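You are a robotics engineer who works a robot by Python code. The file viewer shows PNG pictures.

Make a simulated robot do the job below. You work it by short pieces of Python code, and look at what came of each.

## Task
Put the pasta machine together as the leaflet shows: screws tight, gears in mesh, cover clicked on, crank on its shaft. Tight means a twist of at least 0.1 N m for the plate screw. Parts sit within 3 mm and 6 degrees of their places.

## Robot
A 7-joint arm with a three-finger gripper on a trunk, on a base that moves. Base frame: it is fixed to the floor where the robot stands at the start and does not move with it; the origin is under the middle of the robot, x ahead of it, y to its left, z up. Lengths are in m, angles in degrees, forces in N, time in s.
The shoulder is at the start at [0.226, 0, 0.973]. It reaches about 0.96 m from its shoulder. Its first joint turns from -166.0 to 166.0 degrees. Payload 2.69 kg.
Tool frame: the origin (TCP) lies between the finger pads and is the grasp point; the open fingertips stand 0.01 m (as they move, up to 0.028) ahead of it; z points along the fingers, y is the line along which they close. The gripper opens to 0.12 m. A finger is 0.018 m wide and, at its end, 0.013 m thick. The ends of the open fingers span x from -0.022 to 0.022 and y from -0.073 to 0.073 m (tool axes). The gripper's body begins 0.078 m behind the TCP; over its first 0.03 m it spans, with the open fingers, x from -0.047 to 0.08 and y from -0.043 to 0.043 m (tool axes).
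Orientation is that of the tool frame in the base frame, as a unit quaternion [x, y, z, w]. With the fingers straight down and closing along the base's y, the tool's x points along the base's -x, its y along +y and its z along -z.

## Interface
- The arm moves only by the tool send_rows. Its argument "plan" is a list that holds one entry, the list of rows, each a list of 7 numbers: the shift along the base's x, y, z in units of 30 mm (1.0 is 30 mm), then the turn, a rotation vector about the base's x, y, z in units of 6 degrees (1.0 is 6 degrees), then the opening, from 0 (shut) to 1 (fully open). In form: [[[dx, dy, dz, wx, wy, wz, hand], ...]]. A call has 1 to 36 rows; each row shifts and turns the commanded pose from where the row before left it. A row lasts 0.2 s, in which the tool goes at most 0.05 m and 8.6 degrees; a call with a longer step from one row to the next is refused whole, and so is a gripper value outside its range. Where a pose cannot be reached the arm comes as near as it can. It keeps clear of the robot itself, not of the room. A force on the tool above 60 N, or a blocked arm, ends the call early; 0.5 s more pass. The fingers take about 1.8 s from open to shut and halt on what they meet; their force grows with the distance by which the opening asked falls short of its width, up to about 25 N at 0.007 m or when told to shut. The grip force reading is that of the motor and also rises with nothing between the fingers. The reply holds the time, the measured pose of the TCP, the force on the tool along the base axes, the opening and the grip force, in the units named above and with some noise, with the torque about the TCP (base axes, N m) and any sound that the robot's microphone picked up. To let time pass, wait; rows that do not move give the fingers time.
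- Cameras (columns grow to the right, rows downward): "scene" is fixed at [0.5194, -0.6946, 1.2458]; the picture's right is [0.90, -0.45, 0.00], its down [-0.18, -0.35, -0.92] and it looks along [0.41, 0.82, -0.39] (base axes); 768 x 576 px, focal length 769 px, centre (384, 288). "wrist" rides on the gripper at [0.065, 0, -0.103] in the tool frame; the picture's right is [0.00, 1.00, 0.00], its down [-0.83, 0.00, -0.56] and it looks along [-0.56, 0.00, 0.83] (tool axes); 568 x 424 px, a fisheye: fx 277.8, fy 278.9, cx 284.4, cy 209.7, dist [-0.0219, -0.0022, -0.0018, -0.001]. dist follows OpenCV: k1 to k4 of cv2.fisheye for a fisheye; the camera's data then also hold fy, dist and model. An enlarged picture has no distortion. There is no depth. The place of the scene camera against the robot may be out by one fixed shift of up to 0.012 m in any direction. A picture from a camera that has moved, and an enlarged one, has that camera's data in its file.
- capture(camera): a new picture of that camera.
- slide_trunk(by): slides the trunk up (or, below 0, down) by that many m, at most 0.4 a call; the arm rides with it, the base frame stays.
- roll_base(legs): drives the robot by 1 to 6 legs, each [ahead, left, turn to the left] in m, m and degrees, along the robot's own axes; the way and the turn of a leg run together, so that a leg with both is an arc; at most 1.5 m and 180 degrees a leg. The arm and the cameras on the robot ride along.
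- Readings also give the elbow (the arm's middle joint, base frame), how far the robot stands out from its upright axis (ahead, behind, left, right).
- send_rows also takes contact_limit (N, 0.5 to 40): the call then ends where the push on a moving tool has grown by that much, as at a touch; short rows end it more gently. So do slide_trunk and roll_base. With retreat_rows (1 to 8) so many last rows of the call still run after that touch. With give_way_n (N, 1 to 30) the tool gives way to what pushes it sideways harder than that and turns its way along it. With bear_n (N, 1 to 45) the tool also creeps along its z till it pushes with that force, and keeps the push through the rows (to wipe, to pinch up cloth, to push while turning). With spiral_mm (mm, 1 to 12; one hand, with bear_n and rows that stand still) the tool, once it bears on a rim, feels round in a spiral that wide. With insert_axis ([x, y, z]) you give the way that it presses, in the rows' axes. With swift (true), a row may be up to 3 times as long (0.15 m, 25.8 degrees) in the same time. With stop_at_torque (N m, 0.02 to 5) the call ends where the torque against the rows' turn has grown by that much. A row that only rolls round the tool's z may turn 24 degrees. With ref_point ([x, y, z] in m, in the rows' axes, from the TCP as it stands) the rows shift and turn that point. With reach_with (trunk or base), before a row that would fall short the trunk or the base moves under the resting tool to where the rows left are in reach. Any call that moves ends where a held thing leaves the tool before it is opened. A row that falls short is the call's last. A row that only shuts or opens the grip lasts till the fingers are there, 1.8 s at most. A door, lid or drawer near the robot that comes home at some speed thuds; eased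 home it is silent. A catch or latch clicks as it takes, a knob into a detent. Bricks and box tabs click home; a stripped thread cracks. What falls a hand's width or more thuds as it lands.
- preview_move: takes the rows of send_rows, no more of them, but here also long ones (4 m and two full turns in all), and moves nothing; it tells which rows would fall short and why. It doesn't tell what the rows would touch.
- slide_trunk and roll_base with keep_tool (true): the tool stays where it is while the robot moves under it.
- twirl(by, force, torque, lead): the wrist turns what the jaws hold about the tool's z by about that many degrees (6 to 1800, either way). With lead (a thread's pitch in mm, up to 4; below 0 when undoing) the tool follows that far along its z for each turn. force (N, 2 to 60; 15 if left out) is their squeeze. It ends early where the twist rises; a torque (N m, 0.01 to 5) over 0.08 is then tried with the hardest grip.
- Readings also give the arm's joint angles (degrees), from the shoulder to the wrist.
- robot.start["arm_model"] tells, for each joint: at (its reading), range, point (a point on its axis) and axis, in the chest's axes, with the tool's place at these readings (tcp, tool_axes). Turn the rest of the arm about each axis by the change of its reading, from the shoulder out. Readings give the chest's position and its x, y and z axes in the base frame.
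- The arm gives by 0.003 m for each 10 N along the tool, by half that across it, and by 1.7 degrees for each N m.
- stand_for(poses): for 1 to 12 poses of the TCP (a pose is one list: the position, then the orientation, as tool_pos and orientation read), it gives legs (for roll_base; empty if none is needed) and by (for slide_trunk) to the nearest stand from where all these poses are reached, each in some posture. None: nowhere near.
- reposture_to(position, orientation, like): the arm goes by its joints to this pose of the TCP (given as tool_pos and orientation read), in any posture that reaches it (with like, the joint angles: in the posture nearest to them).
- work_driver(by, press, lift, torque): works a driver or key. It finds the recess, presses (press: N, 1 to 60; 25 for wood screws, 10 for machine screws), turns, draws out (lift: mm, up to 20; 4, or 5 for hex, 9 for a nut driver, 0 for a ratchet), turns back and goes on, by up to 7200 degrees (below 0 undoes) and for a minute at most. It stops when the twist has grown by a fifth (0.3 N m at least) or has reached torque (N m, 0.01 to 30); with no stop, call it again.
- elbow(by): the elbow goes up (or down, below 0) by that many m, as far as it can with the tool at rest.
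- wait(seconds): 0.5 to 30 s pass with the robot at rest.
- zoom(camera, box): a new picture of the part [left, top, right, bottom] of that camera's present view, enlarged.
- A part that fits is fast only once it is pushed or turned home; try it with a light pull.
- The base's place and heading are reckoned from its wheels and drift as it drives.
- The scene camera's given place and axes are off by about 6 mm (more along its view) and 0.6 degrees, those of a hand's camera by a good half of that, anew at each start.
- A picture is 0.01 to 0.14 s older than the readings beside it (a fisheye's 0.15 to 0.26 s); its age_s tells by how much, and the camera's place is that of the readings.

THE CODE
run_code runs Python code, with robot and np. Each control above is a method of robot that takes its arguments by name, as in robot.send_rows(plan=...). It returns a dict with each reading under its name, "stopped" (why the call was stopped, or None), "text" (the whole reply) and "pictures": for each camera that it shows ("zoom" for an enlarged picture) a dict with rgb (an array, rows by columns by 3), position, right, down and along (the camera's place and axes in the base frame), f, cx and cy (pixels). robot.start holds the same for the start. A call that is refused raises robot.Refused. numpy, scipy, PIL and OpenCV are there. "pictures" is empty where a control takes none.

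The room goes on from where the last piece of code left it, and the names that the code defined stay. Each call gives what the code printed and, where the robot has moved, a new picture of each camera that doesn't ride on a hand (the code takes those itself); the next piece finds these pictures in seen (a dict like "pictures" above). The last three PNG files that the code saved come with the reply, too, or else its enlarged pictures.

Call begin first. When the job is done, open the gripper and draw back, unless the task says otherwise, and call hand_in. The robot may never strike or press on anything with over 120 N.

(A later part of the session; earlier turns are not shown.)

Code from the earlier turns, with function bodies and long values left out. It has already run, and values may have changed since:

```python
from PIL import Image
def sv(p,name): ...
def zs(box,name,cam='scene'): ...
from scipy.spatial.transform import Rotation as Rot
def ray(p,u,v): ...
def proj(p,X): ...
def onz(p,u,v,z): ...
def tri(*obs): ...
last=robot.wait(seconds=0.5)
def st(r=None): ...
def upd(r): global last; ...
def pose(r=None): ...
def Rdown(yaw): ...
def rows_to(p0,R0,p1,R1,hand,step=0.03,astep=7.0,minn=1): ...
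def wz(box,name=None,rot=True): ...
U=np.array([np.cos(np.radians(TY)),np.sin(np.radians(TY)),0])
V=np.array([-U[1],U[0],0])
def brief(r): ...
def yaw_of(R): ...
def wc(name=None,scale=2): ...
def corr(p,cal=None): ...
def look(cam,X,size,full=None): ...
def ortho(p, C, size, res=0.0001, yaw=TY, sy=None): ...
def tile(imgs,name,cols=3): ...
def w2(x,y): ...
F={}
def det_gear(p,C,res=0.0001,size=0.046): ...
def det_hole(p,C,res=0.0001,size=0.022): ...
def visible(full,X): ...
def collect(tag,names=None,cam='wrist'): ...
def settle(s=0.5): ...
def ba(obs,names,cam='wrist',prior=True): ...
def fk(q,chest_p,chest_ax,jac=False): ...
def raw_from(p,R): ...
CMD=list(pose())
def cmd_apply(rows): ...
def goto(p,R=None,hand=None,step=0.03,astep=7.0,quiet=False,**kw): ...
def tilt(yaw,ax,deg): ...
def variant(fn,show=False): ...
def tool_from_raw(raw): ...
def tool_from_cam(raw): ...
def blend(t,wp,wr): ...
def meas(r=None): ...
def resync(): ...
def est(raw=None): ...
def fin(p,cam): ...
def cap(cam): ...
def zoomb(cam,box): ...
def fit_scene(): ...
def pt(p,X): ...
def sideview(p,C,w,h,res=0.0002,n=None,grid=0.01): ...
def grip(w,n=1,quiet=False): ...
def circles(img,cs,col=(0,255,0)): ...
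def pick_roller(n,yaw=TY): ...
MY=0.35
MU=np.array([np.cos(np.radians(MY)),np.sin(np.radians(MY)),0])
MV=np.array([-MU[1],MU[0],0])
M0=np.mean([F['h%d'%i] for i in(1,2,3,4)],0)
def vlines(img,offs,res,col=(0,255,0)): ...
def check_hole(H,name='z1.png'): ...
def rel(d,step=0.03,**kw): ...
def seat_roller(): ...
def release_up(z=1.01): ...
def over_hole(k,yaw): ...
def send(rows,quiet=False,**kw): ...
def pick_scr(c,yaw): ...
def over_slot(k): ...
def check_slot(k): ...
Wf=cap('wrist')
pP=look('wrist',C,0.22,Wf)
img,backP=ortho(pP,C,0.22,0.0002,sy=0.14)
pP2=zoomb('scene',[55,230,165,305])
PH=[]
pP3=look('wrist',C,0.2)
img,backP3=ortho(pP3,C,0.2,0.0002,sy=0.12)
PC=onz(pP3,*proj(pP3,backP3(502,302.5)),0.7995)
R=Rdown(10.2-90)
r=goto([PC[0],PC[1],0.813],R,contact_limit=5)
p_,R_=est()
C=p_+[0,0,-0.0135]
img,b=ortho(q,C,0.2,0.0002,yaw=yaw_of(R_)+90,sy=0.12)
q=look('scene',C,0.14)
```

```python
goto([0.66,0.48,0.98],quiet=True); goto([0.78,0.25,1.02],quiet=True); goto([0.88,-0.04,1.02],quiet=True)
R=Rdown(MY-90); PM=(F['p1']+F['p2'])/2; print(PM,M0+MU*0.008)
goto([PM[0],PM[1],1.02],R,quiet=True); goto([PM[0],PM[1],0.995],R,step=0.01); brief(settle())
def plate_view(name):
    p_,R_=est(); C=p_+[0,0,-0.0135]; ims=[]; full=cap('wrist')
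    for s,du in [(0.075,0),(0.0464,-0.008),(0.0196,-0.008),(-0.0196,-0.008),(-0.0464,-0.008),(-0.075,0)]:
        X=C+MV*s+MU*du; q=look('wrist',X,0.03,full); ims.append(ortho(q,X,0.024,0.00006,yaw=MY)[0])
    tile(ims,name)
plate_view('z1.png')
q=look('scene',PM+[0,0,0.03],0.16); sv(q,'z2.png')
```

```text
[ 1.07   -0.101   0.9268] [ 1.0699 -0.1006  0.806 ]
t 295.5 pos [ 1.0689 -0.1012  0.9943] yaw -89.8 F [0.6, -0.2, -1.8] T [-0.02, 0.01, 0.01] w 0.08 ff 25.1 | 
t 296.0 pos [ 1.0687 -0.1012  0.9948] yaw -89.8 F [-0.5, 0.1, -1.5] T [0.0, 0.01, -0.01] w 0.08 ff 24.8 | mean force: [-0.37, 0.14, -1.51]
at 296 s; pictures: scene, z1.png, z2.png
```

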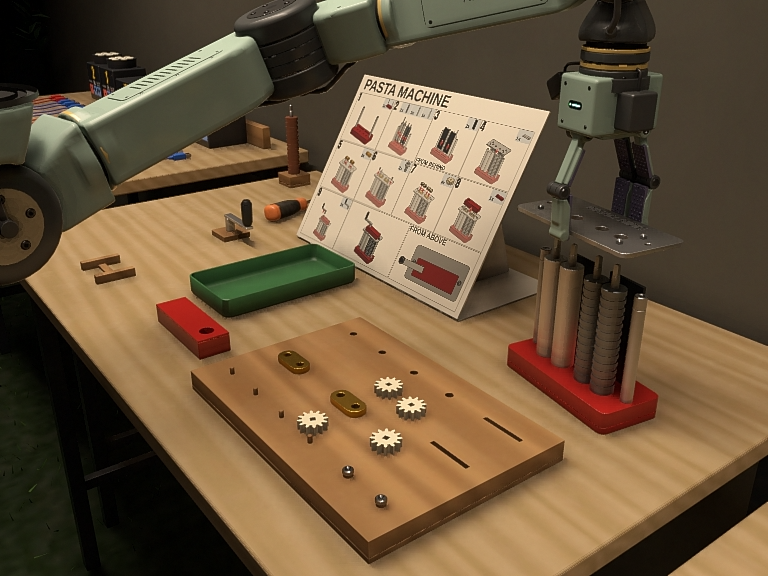

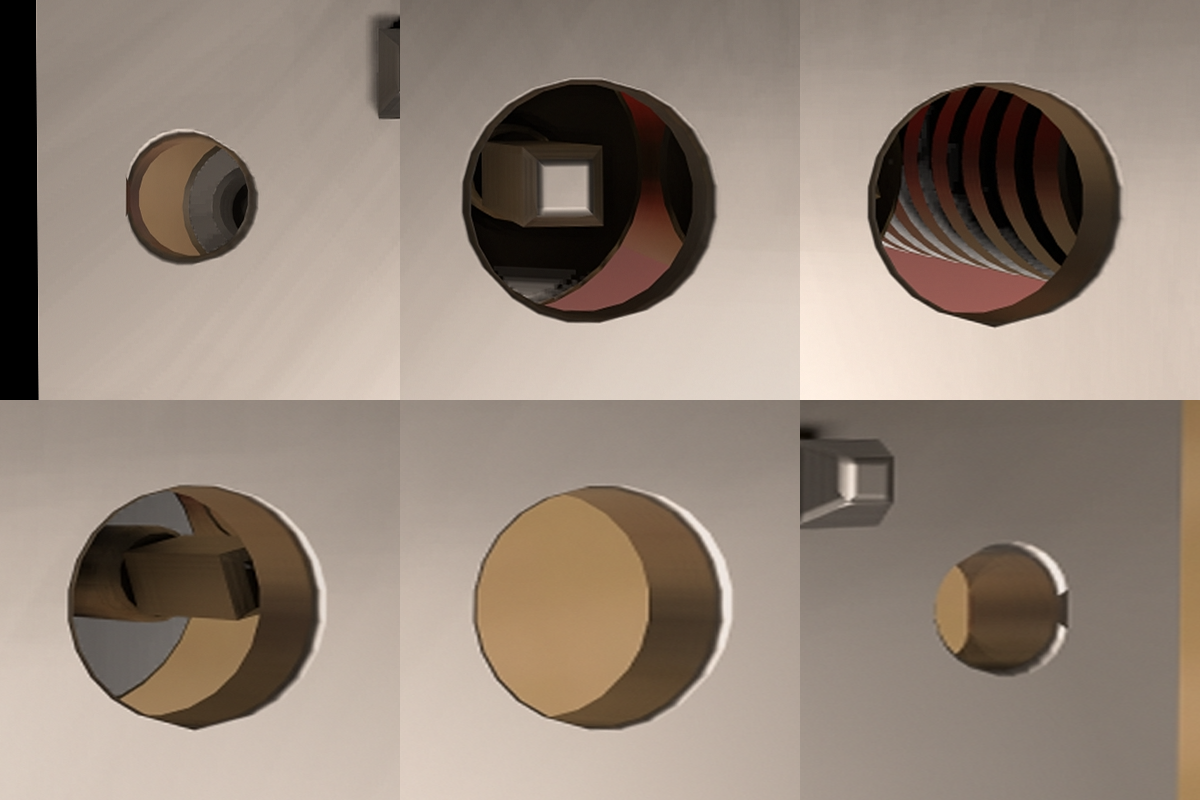

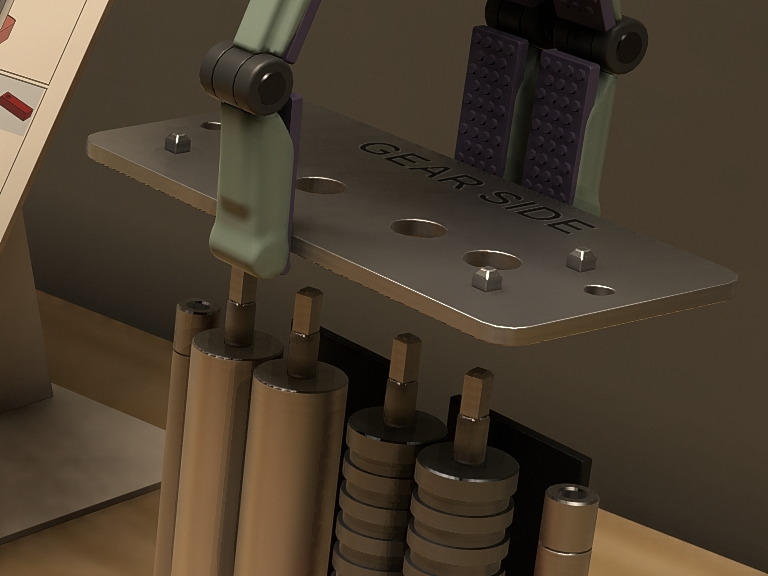

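```python
p=CMD[0].copy()
r=goto([p[0]+0.0002,p[1],0.9485],step=0.003,contact_limit=3); brief(settle())
plate_view('z1.png')
q=look('scene',PM+[0,0,0.01],0.16); sv(q,'z2.png')
```

```text
t 299.7 pos [ 1.0697 -0.1014  0.9471] yaw -89.8 F [-0.1, -0.3, -1.0] T [0.01, -0.03, 0.03] w 0.08 ff 24.8 | 
t 300.2 pos [ 1.0697 -0.1016  0.9474] yaw -89.8 F [-0.3, 0.9, -2.3] T [0.02, -0.01, 0.01] w 0.08 ff 24.9 | mean force: [-0.14, -0.04, -1.76]
at 300 s; pictures: scene, z1.png, z2.png
```

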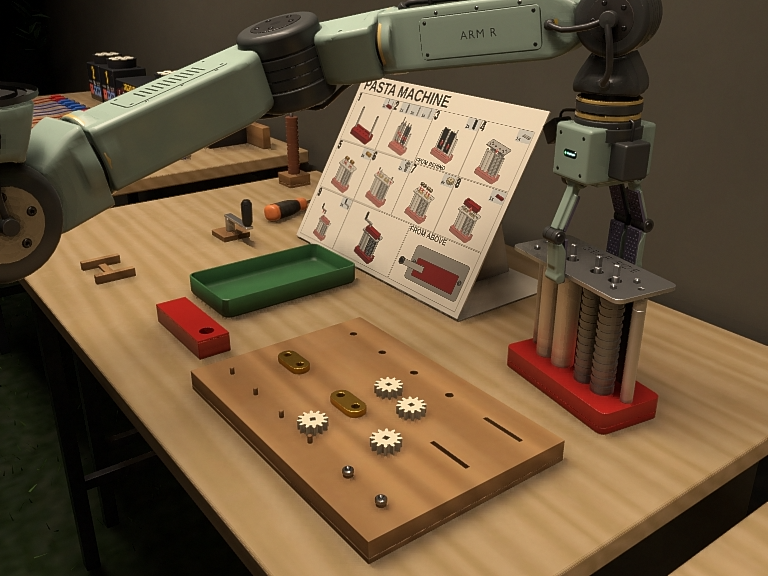

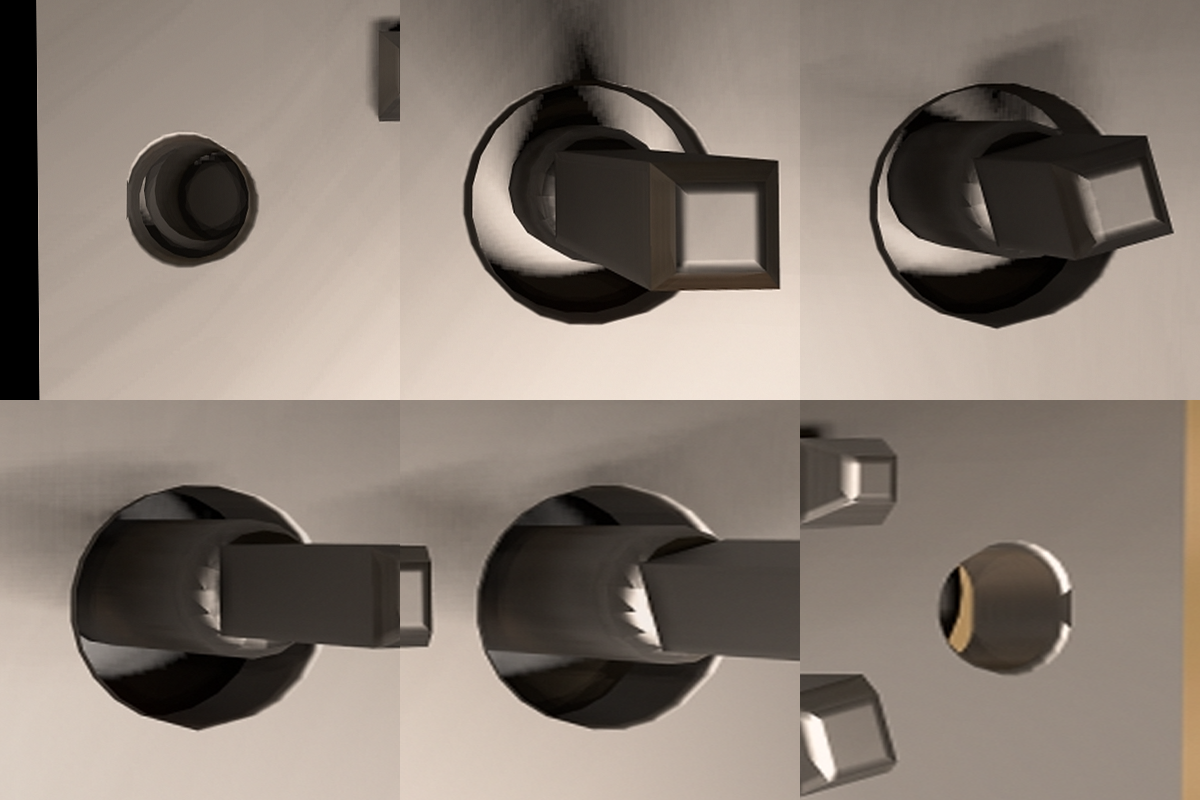

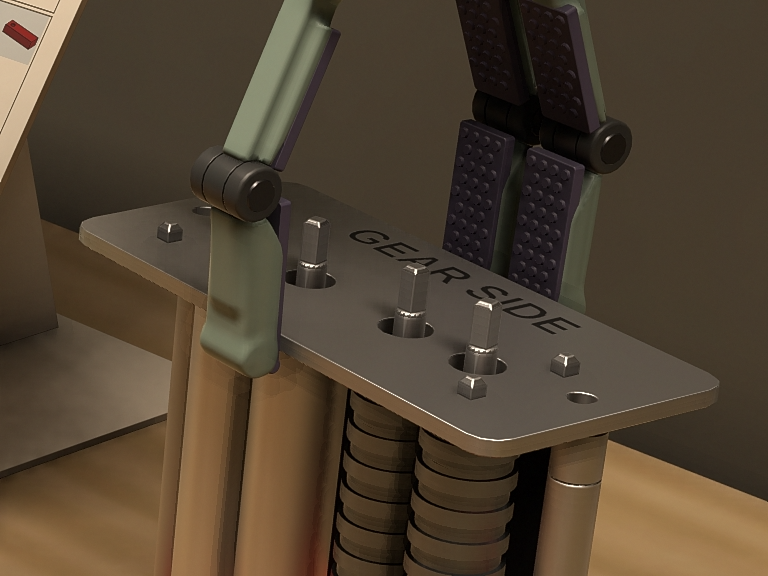

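```python
p=CMD[0].copy()
r=goto([p[0]+0.0001,p[1],0.942],step=0.001,contact_limit=3); brief(settle())
print(est()[0])
grip(0.086,2); grip(0.095,2,quiet=True); rel([0,0,0.03],step=0.01,quiet=True); goto([CMD[0][0],CMD[0][1],1.01],quiet=True)
ZP=0.932
def top_view(name,z=ZP,items=[(0.075,0.008),(0.0464,0),(0.0196,0),(-0.0196,0),(-0.0464,0),(-0.075,0.008)],size=0.024,res=0.00006):
    ims=[]; full=cap('wrist')
    for s,du in items:
        X=M0+MV*s+MU*du; X[2]=z; q=look('wrist',X,size*1.3,full); ims.append(ortho(q,X,size,res,yaw=MY)[0])
    tile(ims,name)
goto([1.125,-0.1006,1.02],MY,hand=1.0,quiet=True); settle()
top_view('z1.png')
q=look('scene',PM+[0,0,0.01],0.16); sv(q,'z2.png')
```

```text
t 302.0 pos [ 1.0685 -0.1011  0.9444] yaw -89.8 F [0.1, -0.2, 1.0] T [0.06, 0.0, 0.0] w 0.08 ff 24.8 | stopped in row 7: the force on the tool changed by as much as was asked; the commanded pose now lies on the row's line, as far along as the tool got
t 302.5 pos [ 1.0684 -0.1011  0.9444] yaw -89.8 F [-0.1, -0.7, 0.2] T [0.1, -0.01, -0.03] w 0.08 ff 24.8 | mean force: [-0.22, -0.1, 0.38]
[ 1.0696 -0.101   0.9446]
t 303.3 pos [ 1.0684 -0.1011  0.9444] yaw -89.8 F [-0.5, 0.3, 0.7] T [-0.04, -0.02, 0.03] w 0.0862 ff 0.2 | mean force: [-0.01, -0.03, -0.21]
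at 310 s; pictures: scene, z1.png, z2.png
```

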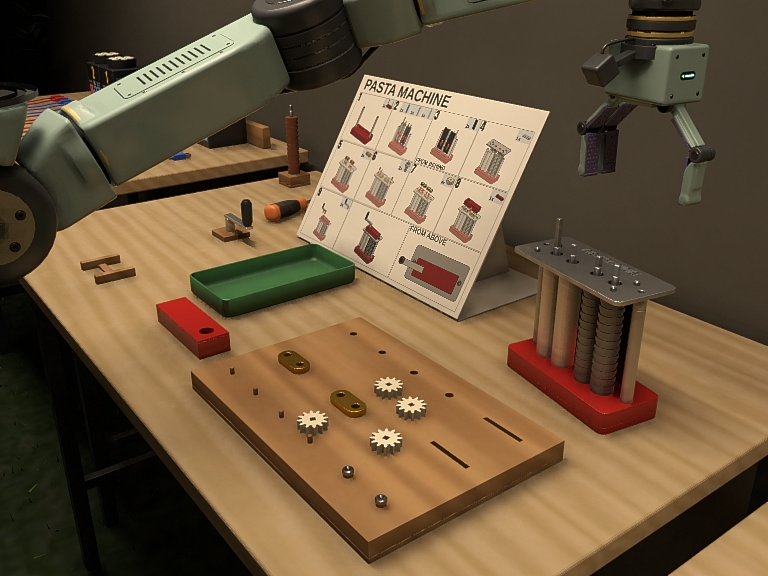

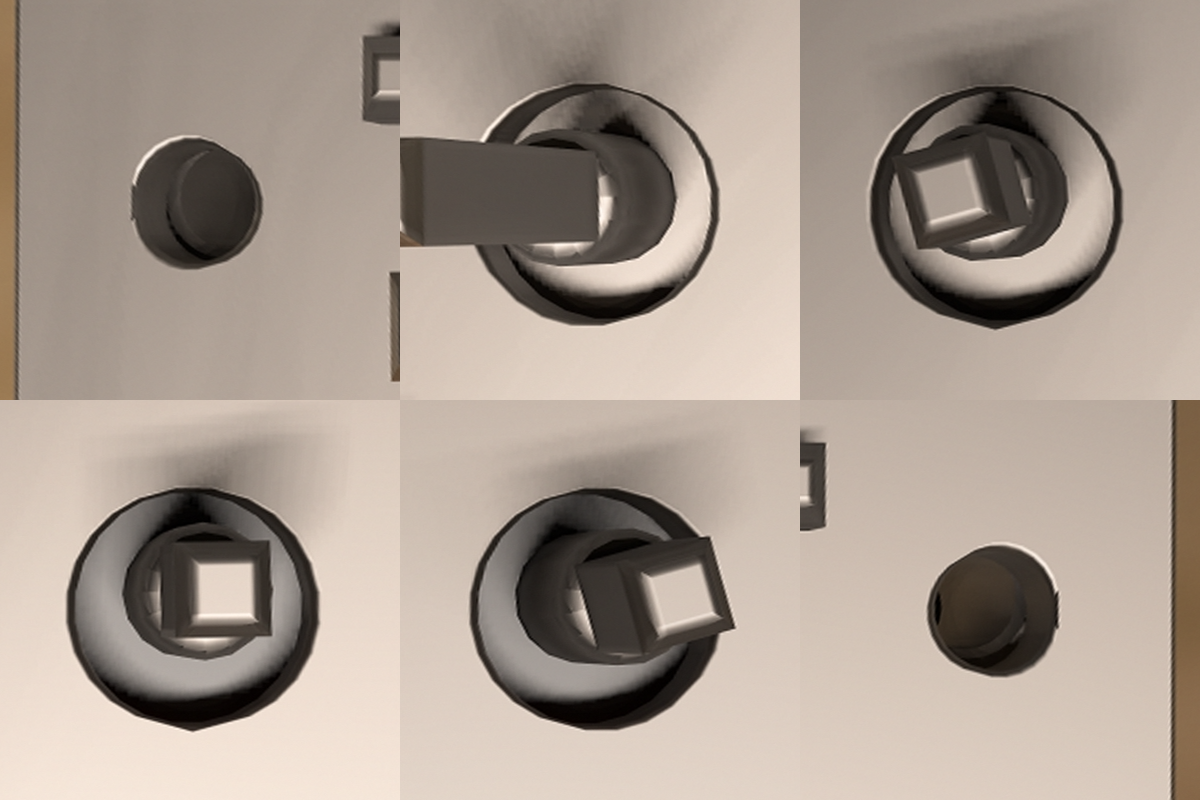

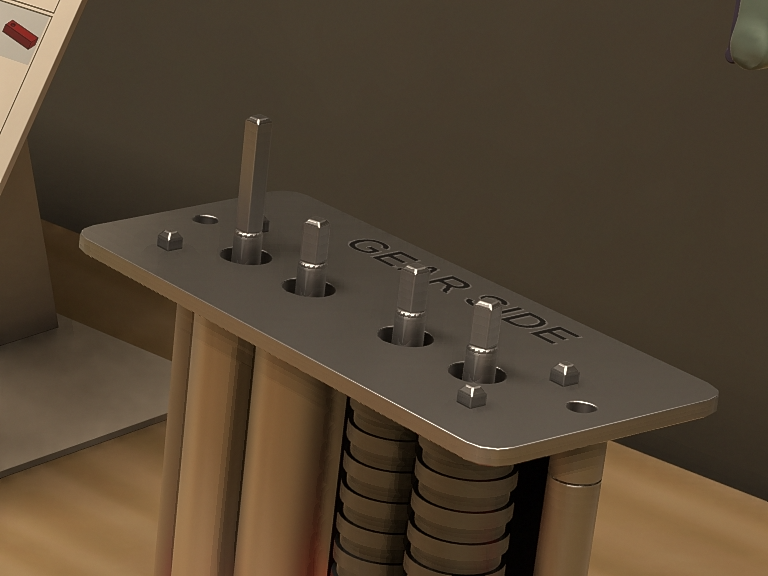

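```python
goto([0.95,-0.06,1.02],-30,hand=0.5,quiet=True); goto([0.80,-0.03,0.96],-80.5,quiet=True); goto([0.79,-0.04,0.90],-80.5,quiet=True); settle(); print(last['joint angles'])
Wf=cap('wrist'); Sf=cap('scene'); wc('w.png')
BR={};ims=[];ims2=[];BO={}
for n,uv in [('b1',(293.5,359)),('b2',(349,400))]:
    X=onz(Sf,*uv,0.810); BR[n]=X; print(X)
    q=look('wrist',X,0.07,Wf); img,b=ortho(q,X,0.06,0.0001,sy=0.035); ims.append(img)
    q2=look('scene',X,0.07,Sf); img,b2=ortho(q2,X,0.06,0.0001,sy=0.035); ims.append(img); BO[n]=(q,b,q2,b2)
    ims2.append(sideview(q2,X-U*0.0095,0.06,0.03,0.0001,n=U,grid=0.002)[0])
tile(ims,'z1.png',2);tile(ims2,'z2.png',2)
```

```text
[-39.3, 100.6, 72.2, 136.9, -110.3, -94.1, -9.7]
[0.787  0.0594 0.81  ]
[ 0.8076 -0.0508  0.81  ]
at 315 s; pictures: scene, w.png, z1.png, z2.png
```

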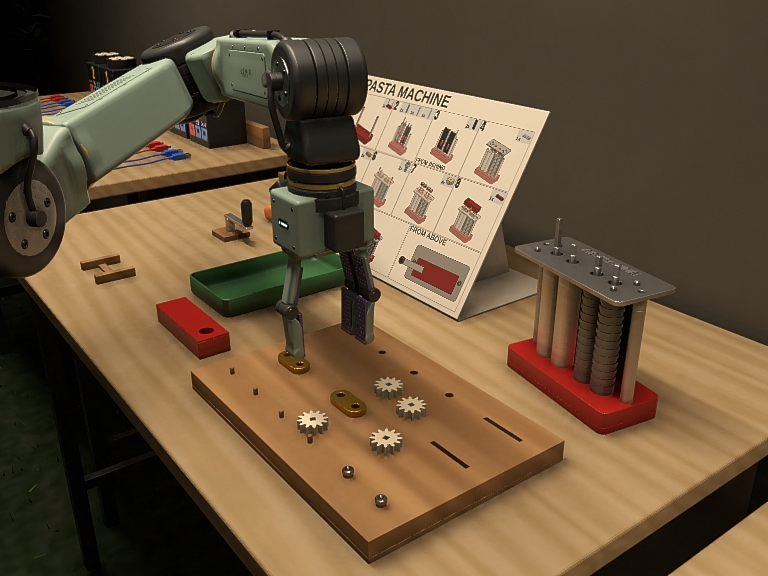

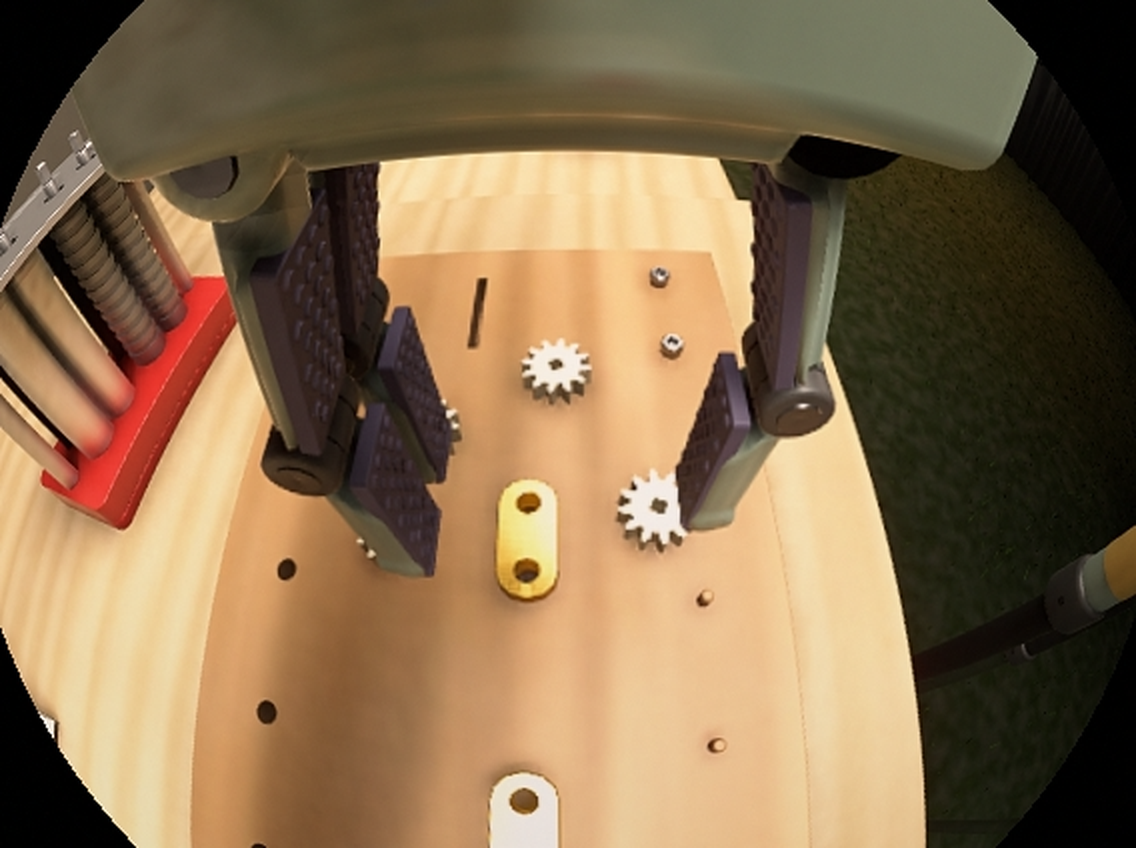

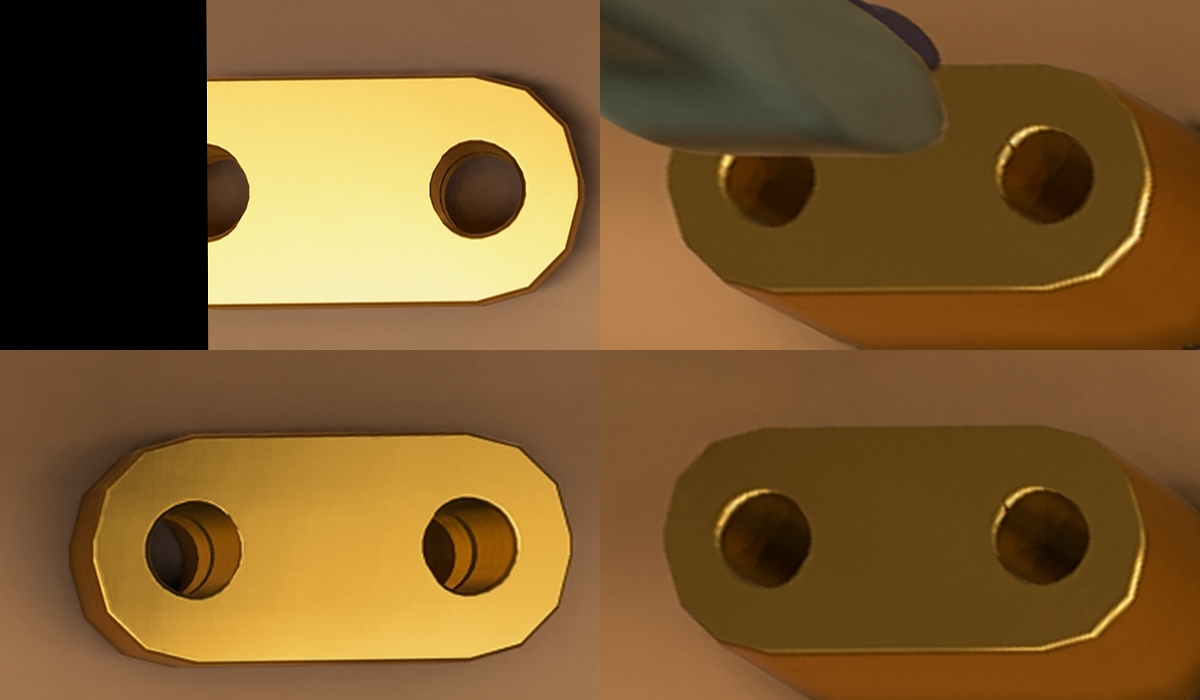

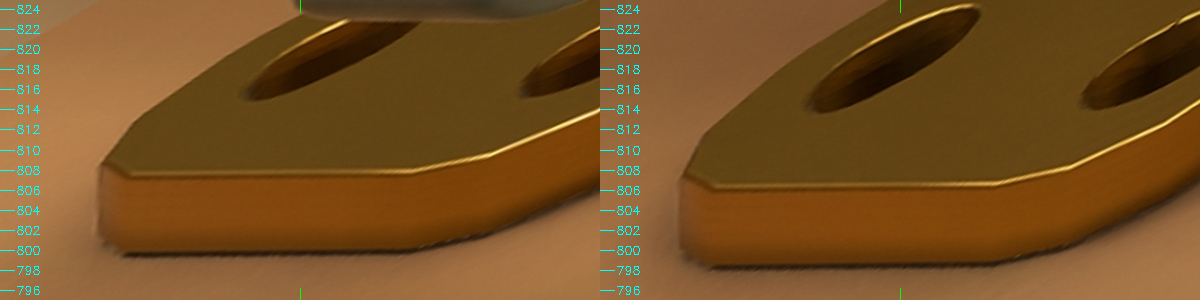

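```python
def tri_o(o,w,s):
    q,b,q2,b2=o; return tri(pt(q,b(*w)),pt(q2,b2(*s)))
a1=tri_o(BO['b1'],(478,189),(445,173)); a2=tri_o(BO['b2'],(194,200),(163,187)); a3=tri_o(BO['b2'],(470,196),(440,185)); print(a1,a2,a3)
BR['b2']=(a2[0]+a3[0])/2; BR['b1']=a1[0]+Rot.from_euler('z',0.6,degrees=True).apply(V)*0.0135
d=a2[0]-a3[0]; print(np.linalg.norm(d),np.degrees(np.arctan2(-d[0],d[1])),BR)
for n in ['g1','g2','g3','g4']: print(n,(F[n]-BR['b2'])@U,(F[n]-BR['b2'])@V)
```

```text
(array([0.7883, 0.0413, 0.8121]), [0.07, 0.07]) (array([ 0.8031, -0.0402,  0.8118]), [0.05, 0.05]) (array([ 0.808 , -0.0672,  0.8116]), [0.09, 0.09])
0.02739666943675897 10.277099863549779 {'b1': array([0.7859, 0.0546, 0.8121]), 'b2': array([ 0.8055, -0.0537,  0.8117])}
g1 0.0510731750664892 -0.001391472206939579
g2 0.046137548913106924 -0.047716721568701354
g3 -0.009640963359824662 -0.07979936252626021
g4 -0.04953327514746595 -0.010969267576656203
at 315 s; pictures: none, as the robot has not moved
```

```python
def pick_bearing(c,yaw):
    R=Rdown(yaw)
    goto([c[0],c[1],0.87],R,hand=0.032/0.12,quiet=True); settle(); goto([c[0],c[1],0.85],R,quiet=True)
    r=goto([c[0],c[1],0.834],R,contact_limit=4,step=0.004)
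    if r['stopped']: return
    grip(0.0,1); brief(settle())
    goto([c[0],c[1],0.842],R,step=0.003); goto([c[0],c[1],0.88],R,step=0.015); brief(settle())
    p_,R_=est(); C=p_+[0,0,-0.022]; q=look('wrist',C,0.07); img,b=ortho(q,C,0.06,0.00007,yaw=yaw_of(R_)+90,sy=0.035)
    q=look('scene',C,0.07); im2=sideview(q,C,0.06,0.035,0.00007,n=R_.apply([0,1,0]),grid=0.002)[0]
    tile([circles(img,[(428-191,249.5,64),(428+191,249.5,64)]),im2],'z1.png',1); sv(q,'z2.png')
pick_bearing(BR['b1'],10.1-90)
```

```text
t 318.5 pos [0.7852 0.0555 0.8333] yaw -79.7 F [0.1, -0.1, 0.4] T [-0.01, -0.01, 0.01] w 0.0319 ff 0.0 | 
t 319.3 pos [0.7852 0.0556 0.8333] yaw -79.7 F [-0.3, -0.3, 0.2] T [0.0, -0.02, 0.0] w 0.0231 ff 24.6 | mean force: [0.22, -0.15, 0.03]
t 319.8 pos [0.7852 0.0556 0.8333] yaw -79.7 F [0.3, 0.3, 0.6] T [-0.01, 0.02, 0.05] w 0.0231 ff 25.0 | mean force: [-0.18, -0.27, -0.26]
t 320.9 pos [0.7854 0.0533 0.8408] yaw -79.7 F [0.6, -0.1, 0.0] T [-0.01, -0.02, 0.01] w 0.0231 ff 24.9 | 
t 321.8 pos [0.7859 0.0552 0.8793] yaw -79.7 F [0.4, -0.6, -0.5] T [0.0, -0.01, -0.01] w 0.0231 ff 24.8 | 
t 322.3 pos [0.786  0.0552 0.879 ] yaw -79.7 F [-0.9, 0.4, -0.2] T [0.01, 0.0, -0.04] w 0.0231 ff 25.2 | mean force: [0.1, 0.12, -0.71]
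at 322 s; pictures: scene, z1.png, z2.png
```

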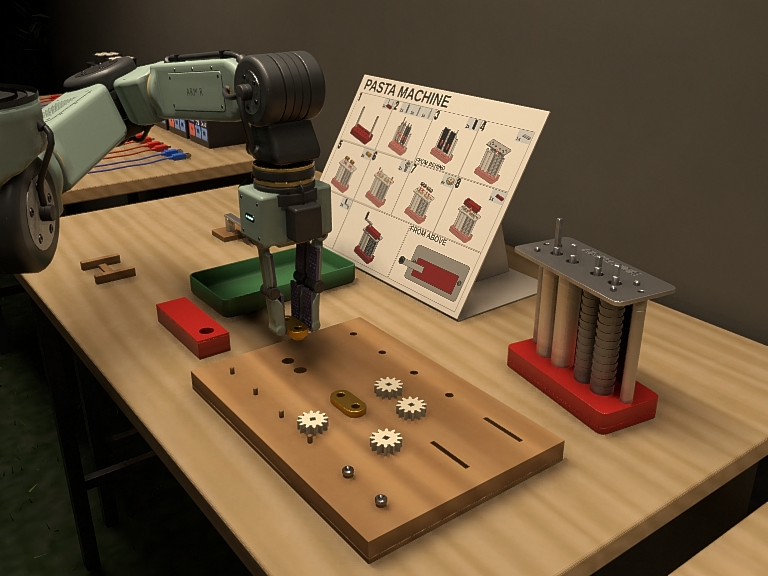

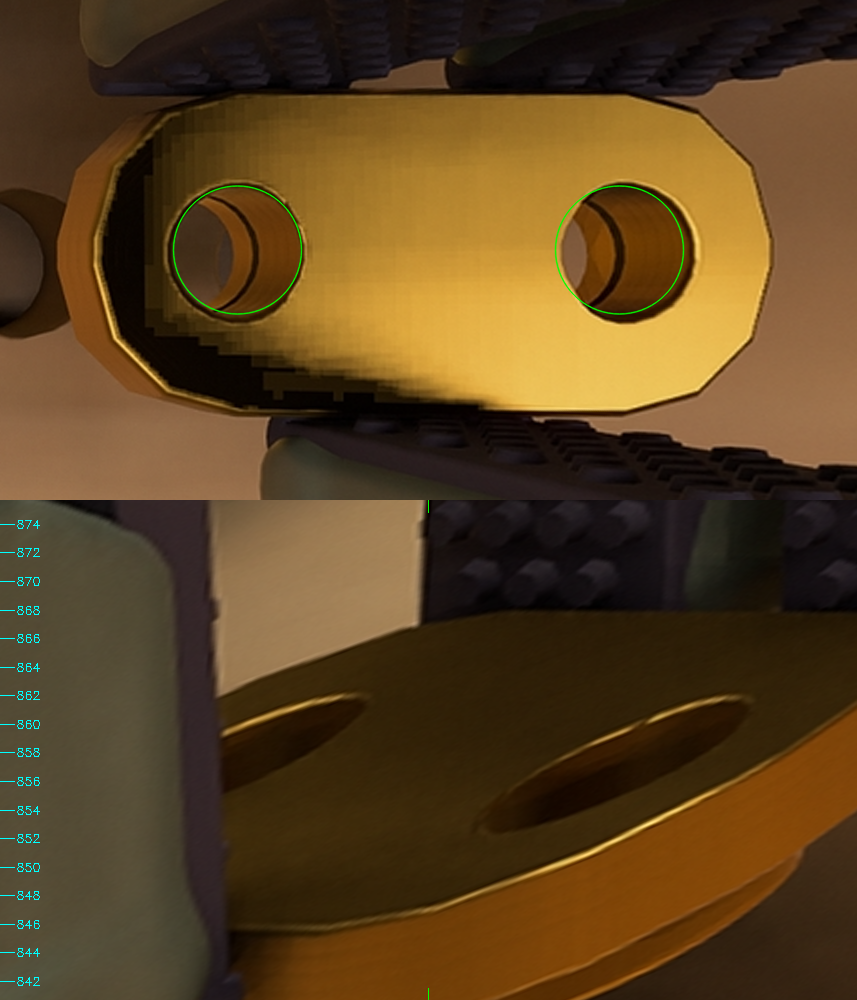

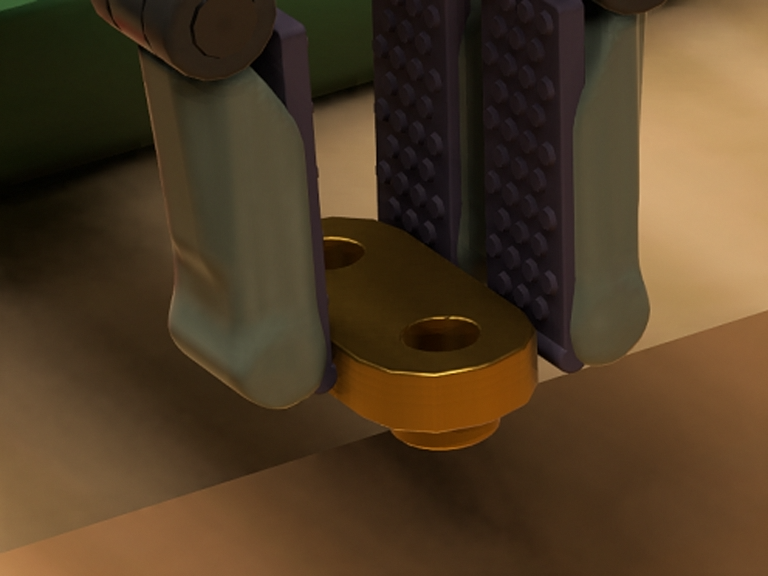

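```python
def bearing_view(name='z1.png'):
    p_,R_=est(); C=p_+[0,0,-0.022]; q=look('wrist',C,0.07); img,b=ortho(q,C,0.06,0.00006,yaw=MY,sy=0.03); Image.fromarray(img).save(name)
    q=look('scene',C+[0,0,-0.01],0.08); sv(q,'z2.png')
goto([0.80,0.04,0.95],quiet=True); goto([0.92,-0.04,1.03],quiet=True)
R=Rdown(MY-90); B=M0+MV*(0.033+0.00025)+MU*0.0002
goto([B[0],B[1],1.03],R,quiet=True); goto([B[0],B[1],1.010],R,step=0.01); brief(settle()); bearing_view()
```

```text
t 327.5 pos [ 1.0599 -0.0697  1.0104] yaw -89.5 F [-0.4, 0.2, -1.1] T [0.02, -0.03, -0.01] w 0.0231 ff 24.7 | 
t 328.0 pos [ 1.0599 -0.0696  1.0103] yaw -89.5 F [0.7, 0.0, -0.3] T [-0.03, -0.02, 0.03] w 0.0231 ff 24.6 | mean force: [-0.07, 0.05, -0.61]
at 328 s; pictures: scene, z1.png, z2.png
```

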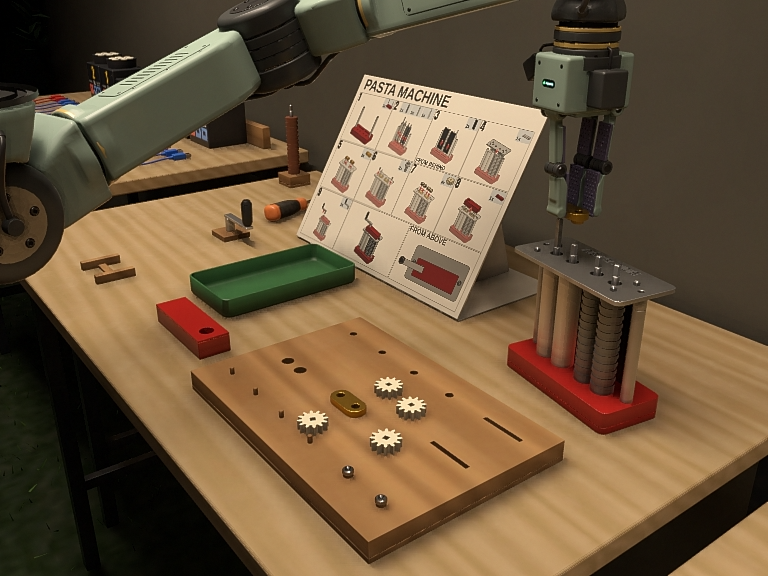

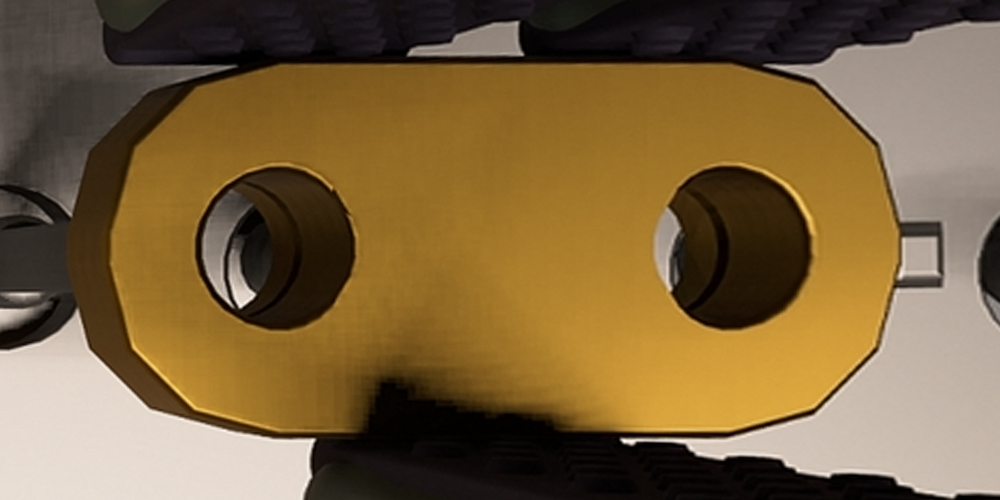

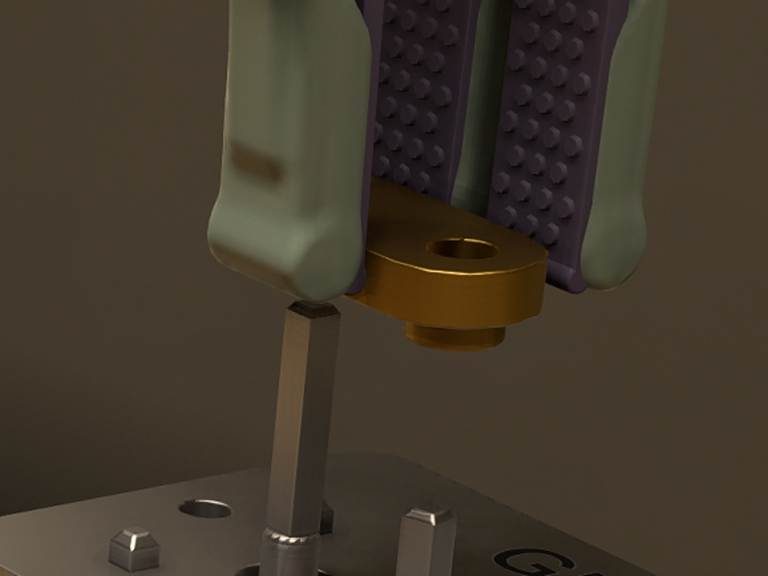

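```python
p=CMD[0].copy()
r=goto([p[0],p[1],0.993],step=0.002,contact_limit=2.5); brief(settle()); bearing_view('z0.png')
if not r['stopped']:
    r=goto([p[0],p[1],0.973],step=0.002,contact_limit=2.5); brief(settle()); bearing_view()
```

```text
t 330.1 pos [ 1.0619 -0.0667  0.992 ] yaw -89.5 F [1.0, 0.4, -0.5] T [0.01, 0.01, -0.02] w 0.0231 ff 25.1 | 
t 330.6 pos [ 1.0618 -0.0668  0.9921] yaw -89.5 F [0.1, 0.7, -1.1] T [0.01, 0.02, -0.01] w 0.0231 ff 24.5 | mean force: [-0.2, 0.56, -0.77]
t 333.2 pos [ 1.0617 -0.0672  0.9714] yaw -89.5 F [0.2, 0.2, -1.8] T [-0.02, -0.01, 0.03] w 0.0231 ff 24.5 | 
t 333.7 pos [ 1.0617 -0.0672  0.9714] yaw -89.5 F [0.0, 0.7, -0.2] T [0.02, 0.02, 0.0] w 0.0231 ff 25.0 | mean force: [0.07, 0.52, -0.46]
at 334 s; pictures: scene, z0.png, z1.png, z2.png
```

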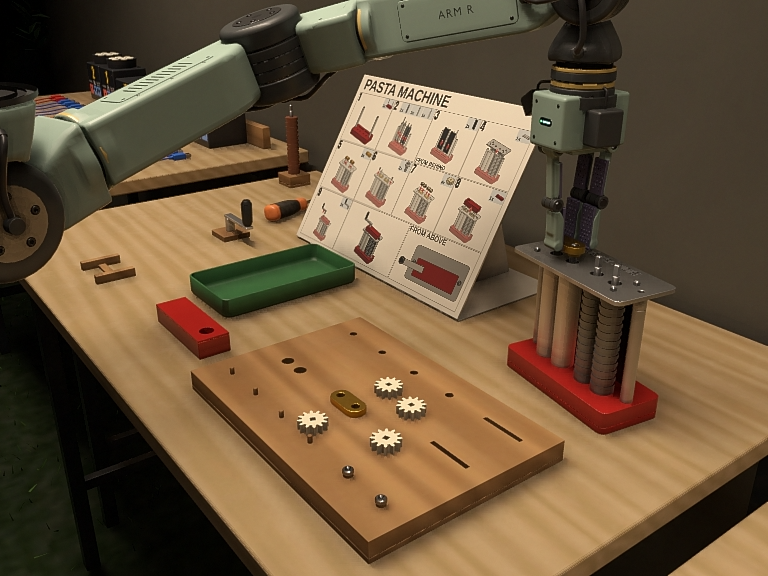

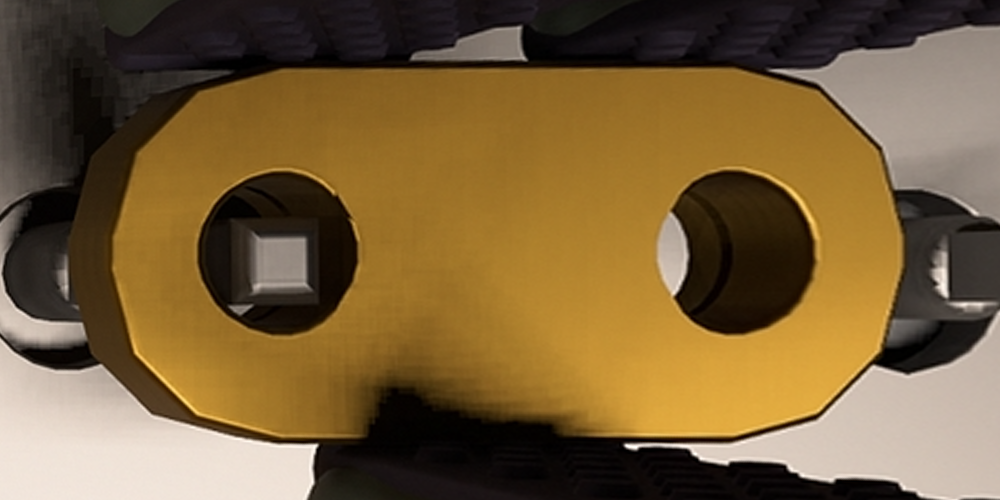

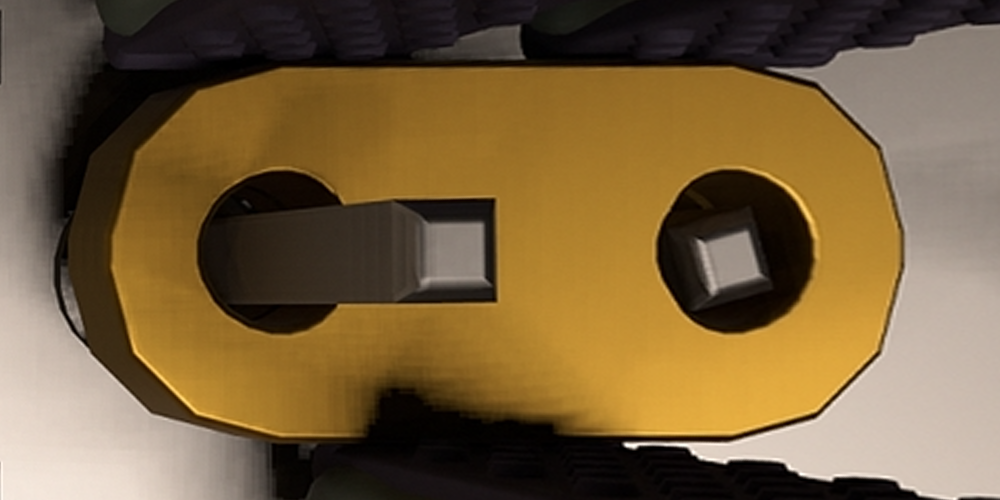

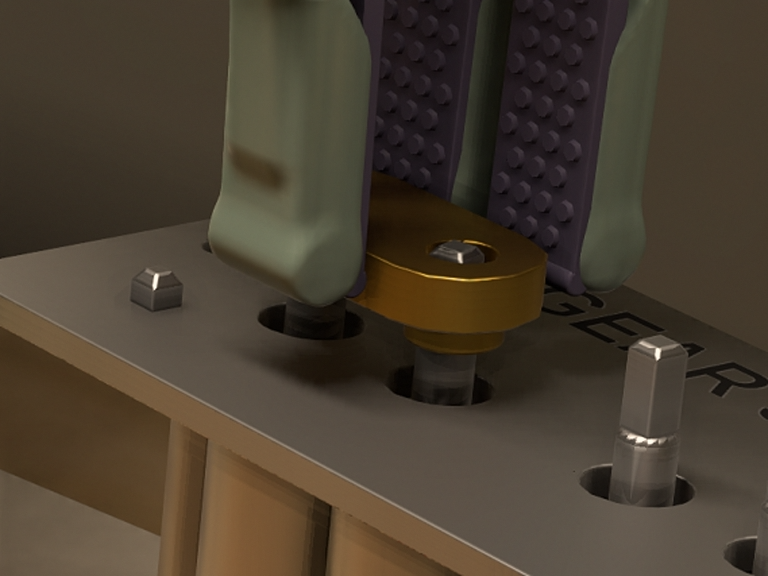

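```python
rel([-0.0007,0.0001,0],quiet=True)
p=CMD[0].copy()
r=goto([p[0],p[1],0.959],step=0.001,contact_limit=3); brief(settle()); bearing_view(); print(est()[0])
```

```text
t 337.4 pos [ 1.0598 -0.0676  0.961 ] yaw -89.5 F [0.1, 0.3, 0.5] T [0.01, -0.04, -0.01] w 0.0231 ff 25.2 | stopped in row 14: the force on the tool changed by as much as was asked; the commanded pose now lies on the row's line, as far along as the tool got
t 337.9 pos [ 1.0598 -0.0676  0.961 ] yaw -89.5 F [-0.8, 0.3, 1.1] T [0.0, 0.03, 0.01] w 0.0231 ff 25.0 | mean force: [0.44, -0.19, 0.66]
[ 1.061  -0.0674  0.9618]
at 338 s; pictures: scene, z1.png, z2.png
```

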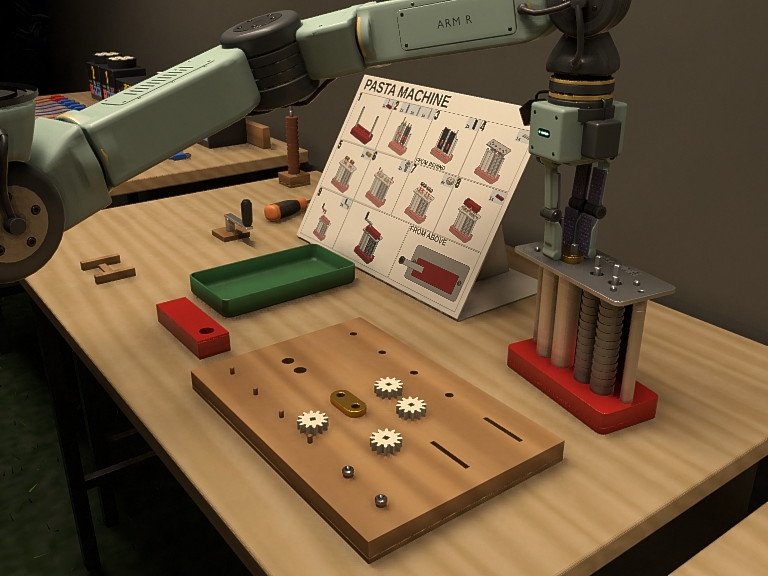

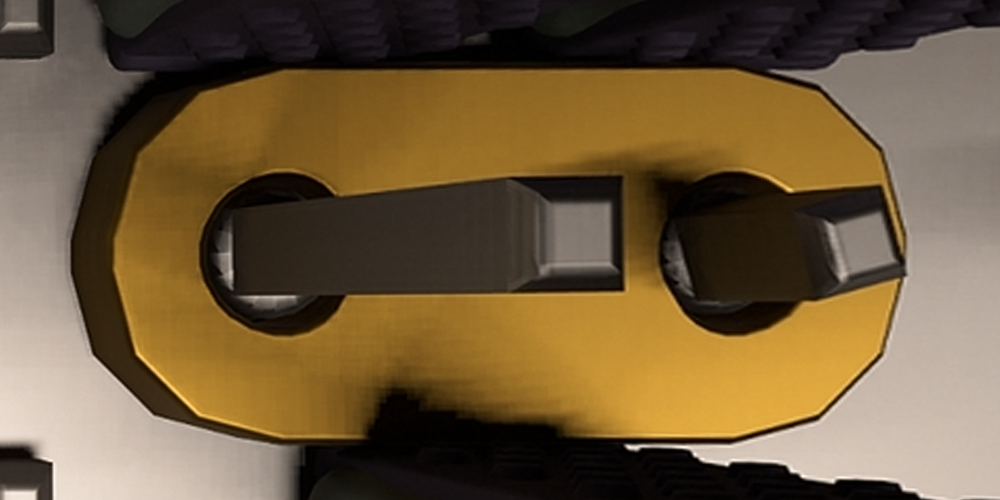

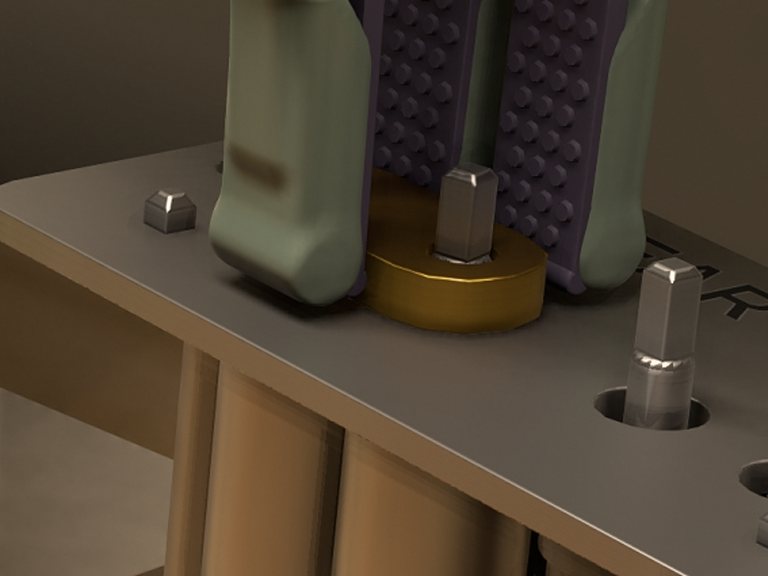

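```python
rel([0,0,0.0004],quiet=True); grip(0.029,2,quiet=True); rel([0,0,0.02],step=0.005,quiet=True); goto([CMD[0][0],CMD[0][1],1.02],quiet=True)
goto([0.92,-0.06,1.02],quiet=True); goto([0.81,-0.055,0.93],10.3-90,quiet=True)
pick_bearing(BR['b2'],10.3-90)
```

```text
t 347.7 pos [ 0.8061 -0.0535  0.8325] yaw -79.9 F [0.2, 0.7, 0.0] T [-0.02, -0.01, -0.03] w 0.0312 ff 0.0 | 
t 348.5 pos [ 0.8061 -0.0535  0.8325] yaw -79.9 F [0.3, -0.2, -0.2] T [-0.01, -0.02, 0.01] w 0.0234 ff 24.7 | mean force: [-0.16, -0.06, 0.05]
t 349.0 pos [ 0.8061 -0.0535  0.8325] yaw -79.9 F [1.2, -0.1, 0.6] T [0.03, 0.01, 0.04] w 0.0234 ff 25.0 | mean force: [0.35, 0.17, 0.17]
t 350.0 pos [ 0.8045 -0.0529  0.8409] yaw -79.9 F [0.6, -0.5, -0.8] T [-0.01, 0.01, 0.0] w 0.0234 ff 25.3 | 
t 351.0 pos [ 0.8067 -0.0529  0.8801] yaw -79.9 F [-0.3, 0.5, -0.2] T [-0.01, 0.0, -0.03] w 0.0234 ff 24.6 | 
t 351.5 pos [ 0.8067 -0.0529  0.8797] yaw -79.9 F [-0.6, 0.1, -0.2] T [0.01, 0.01, 0.01] w 0.0234 ff 24.7 | mean force: [-0.06, 0.06, -0.82]
at 352 s; pictures: scene, z1.png, z2.png
```

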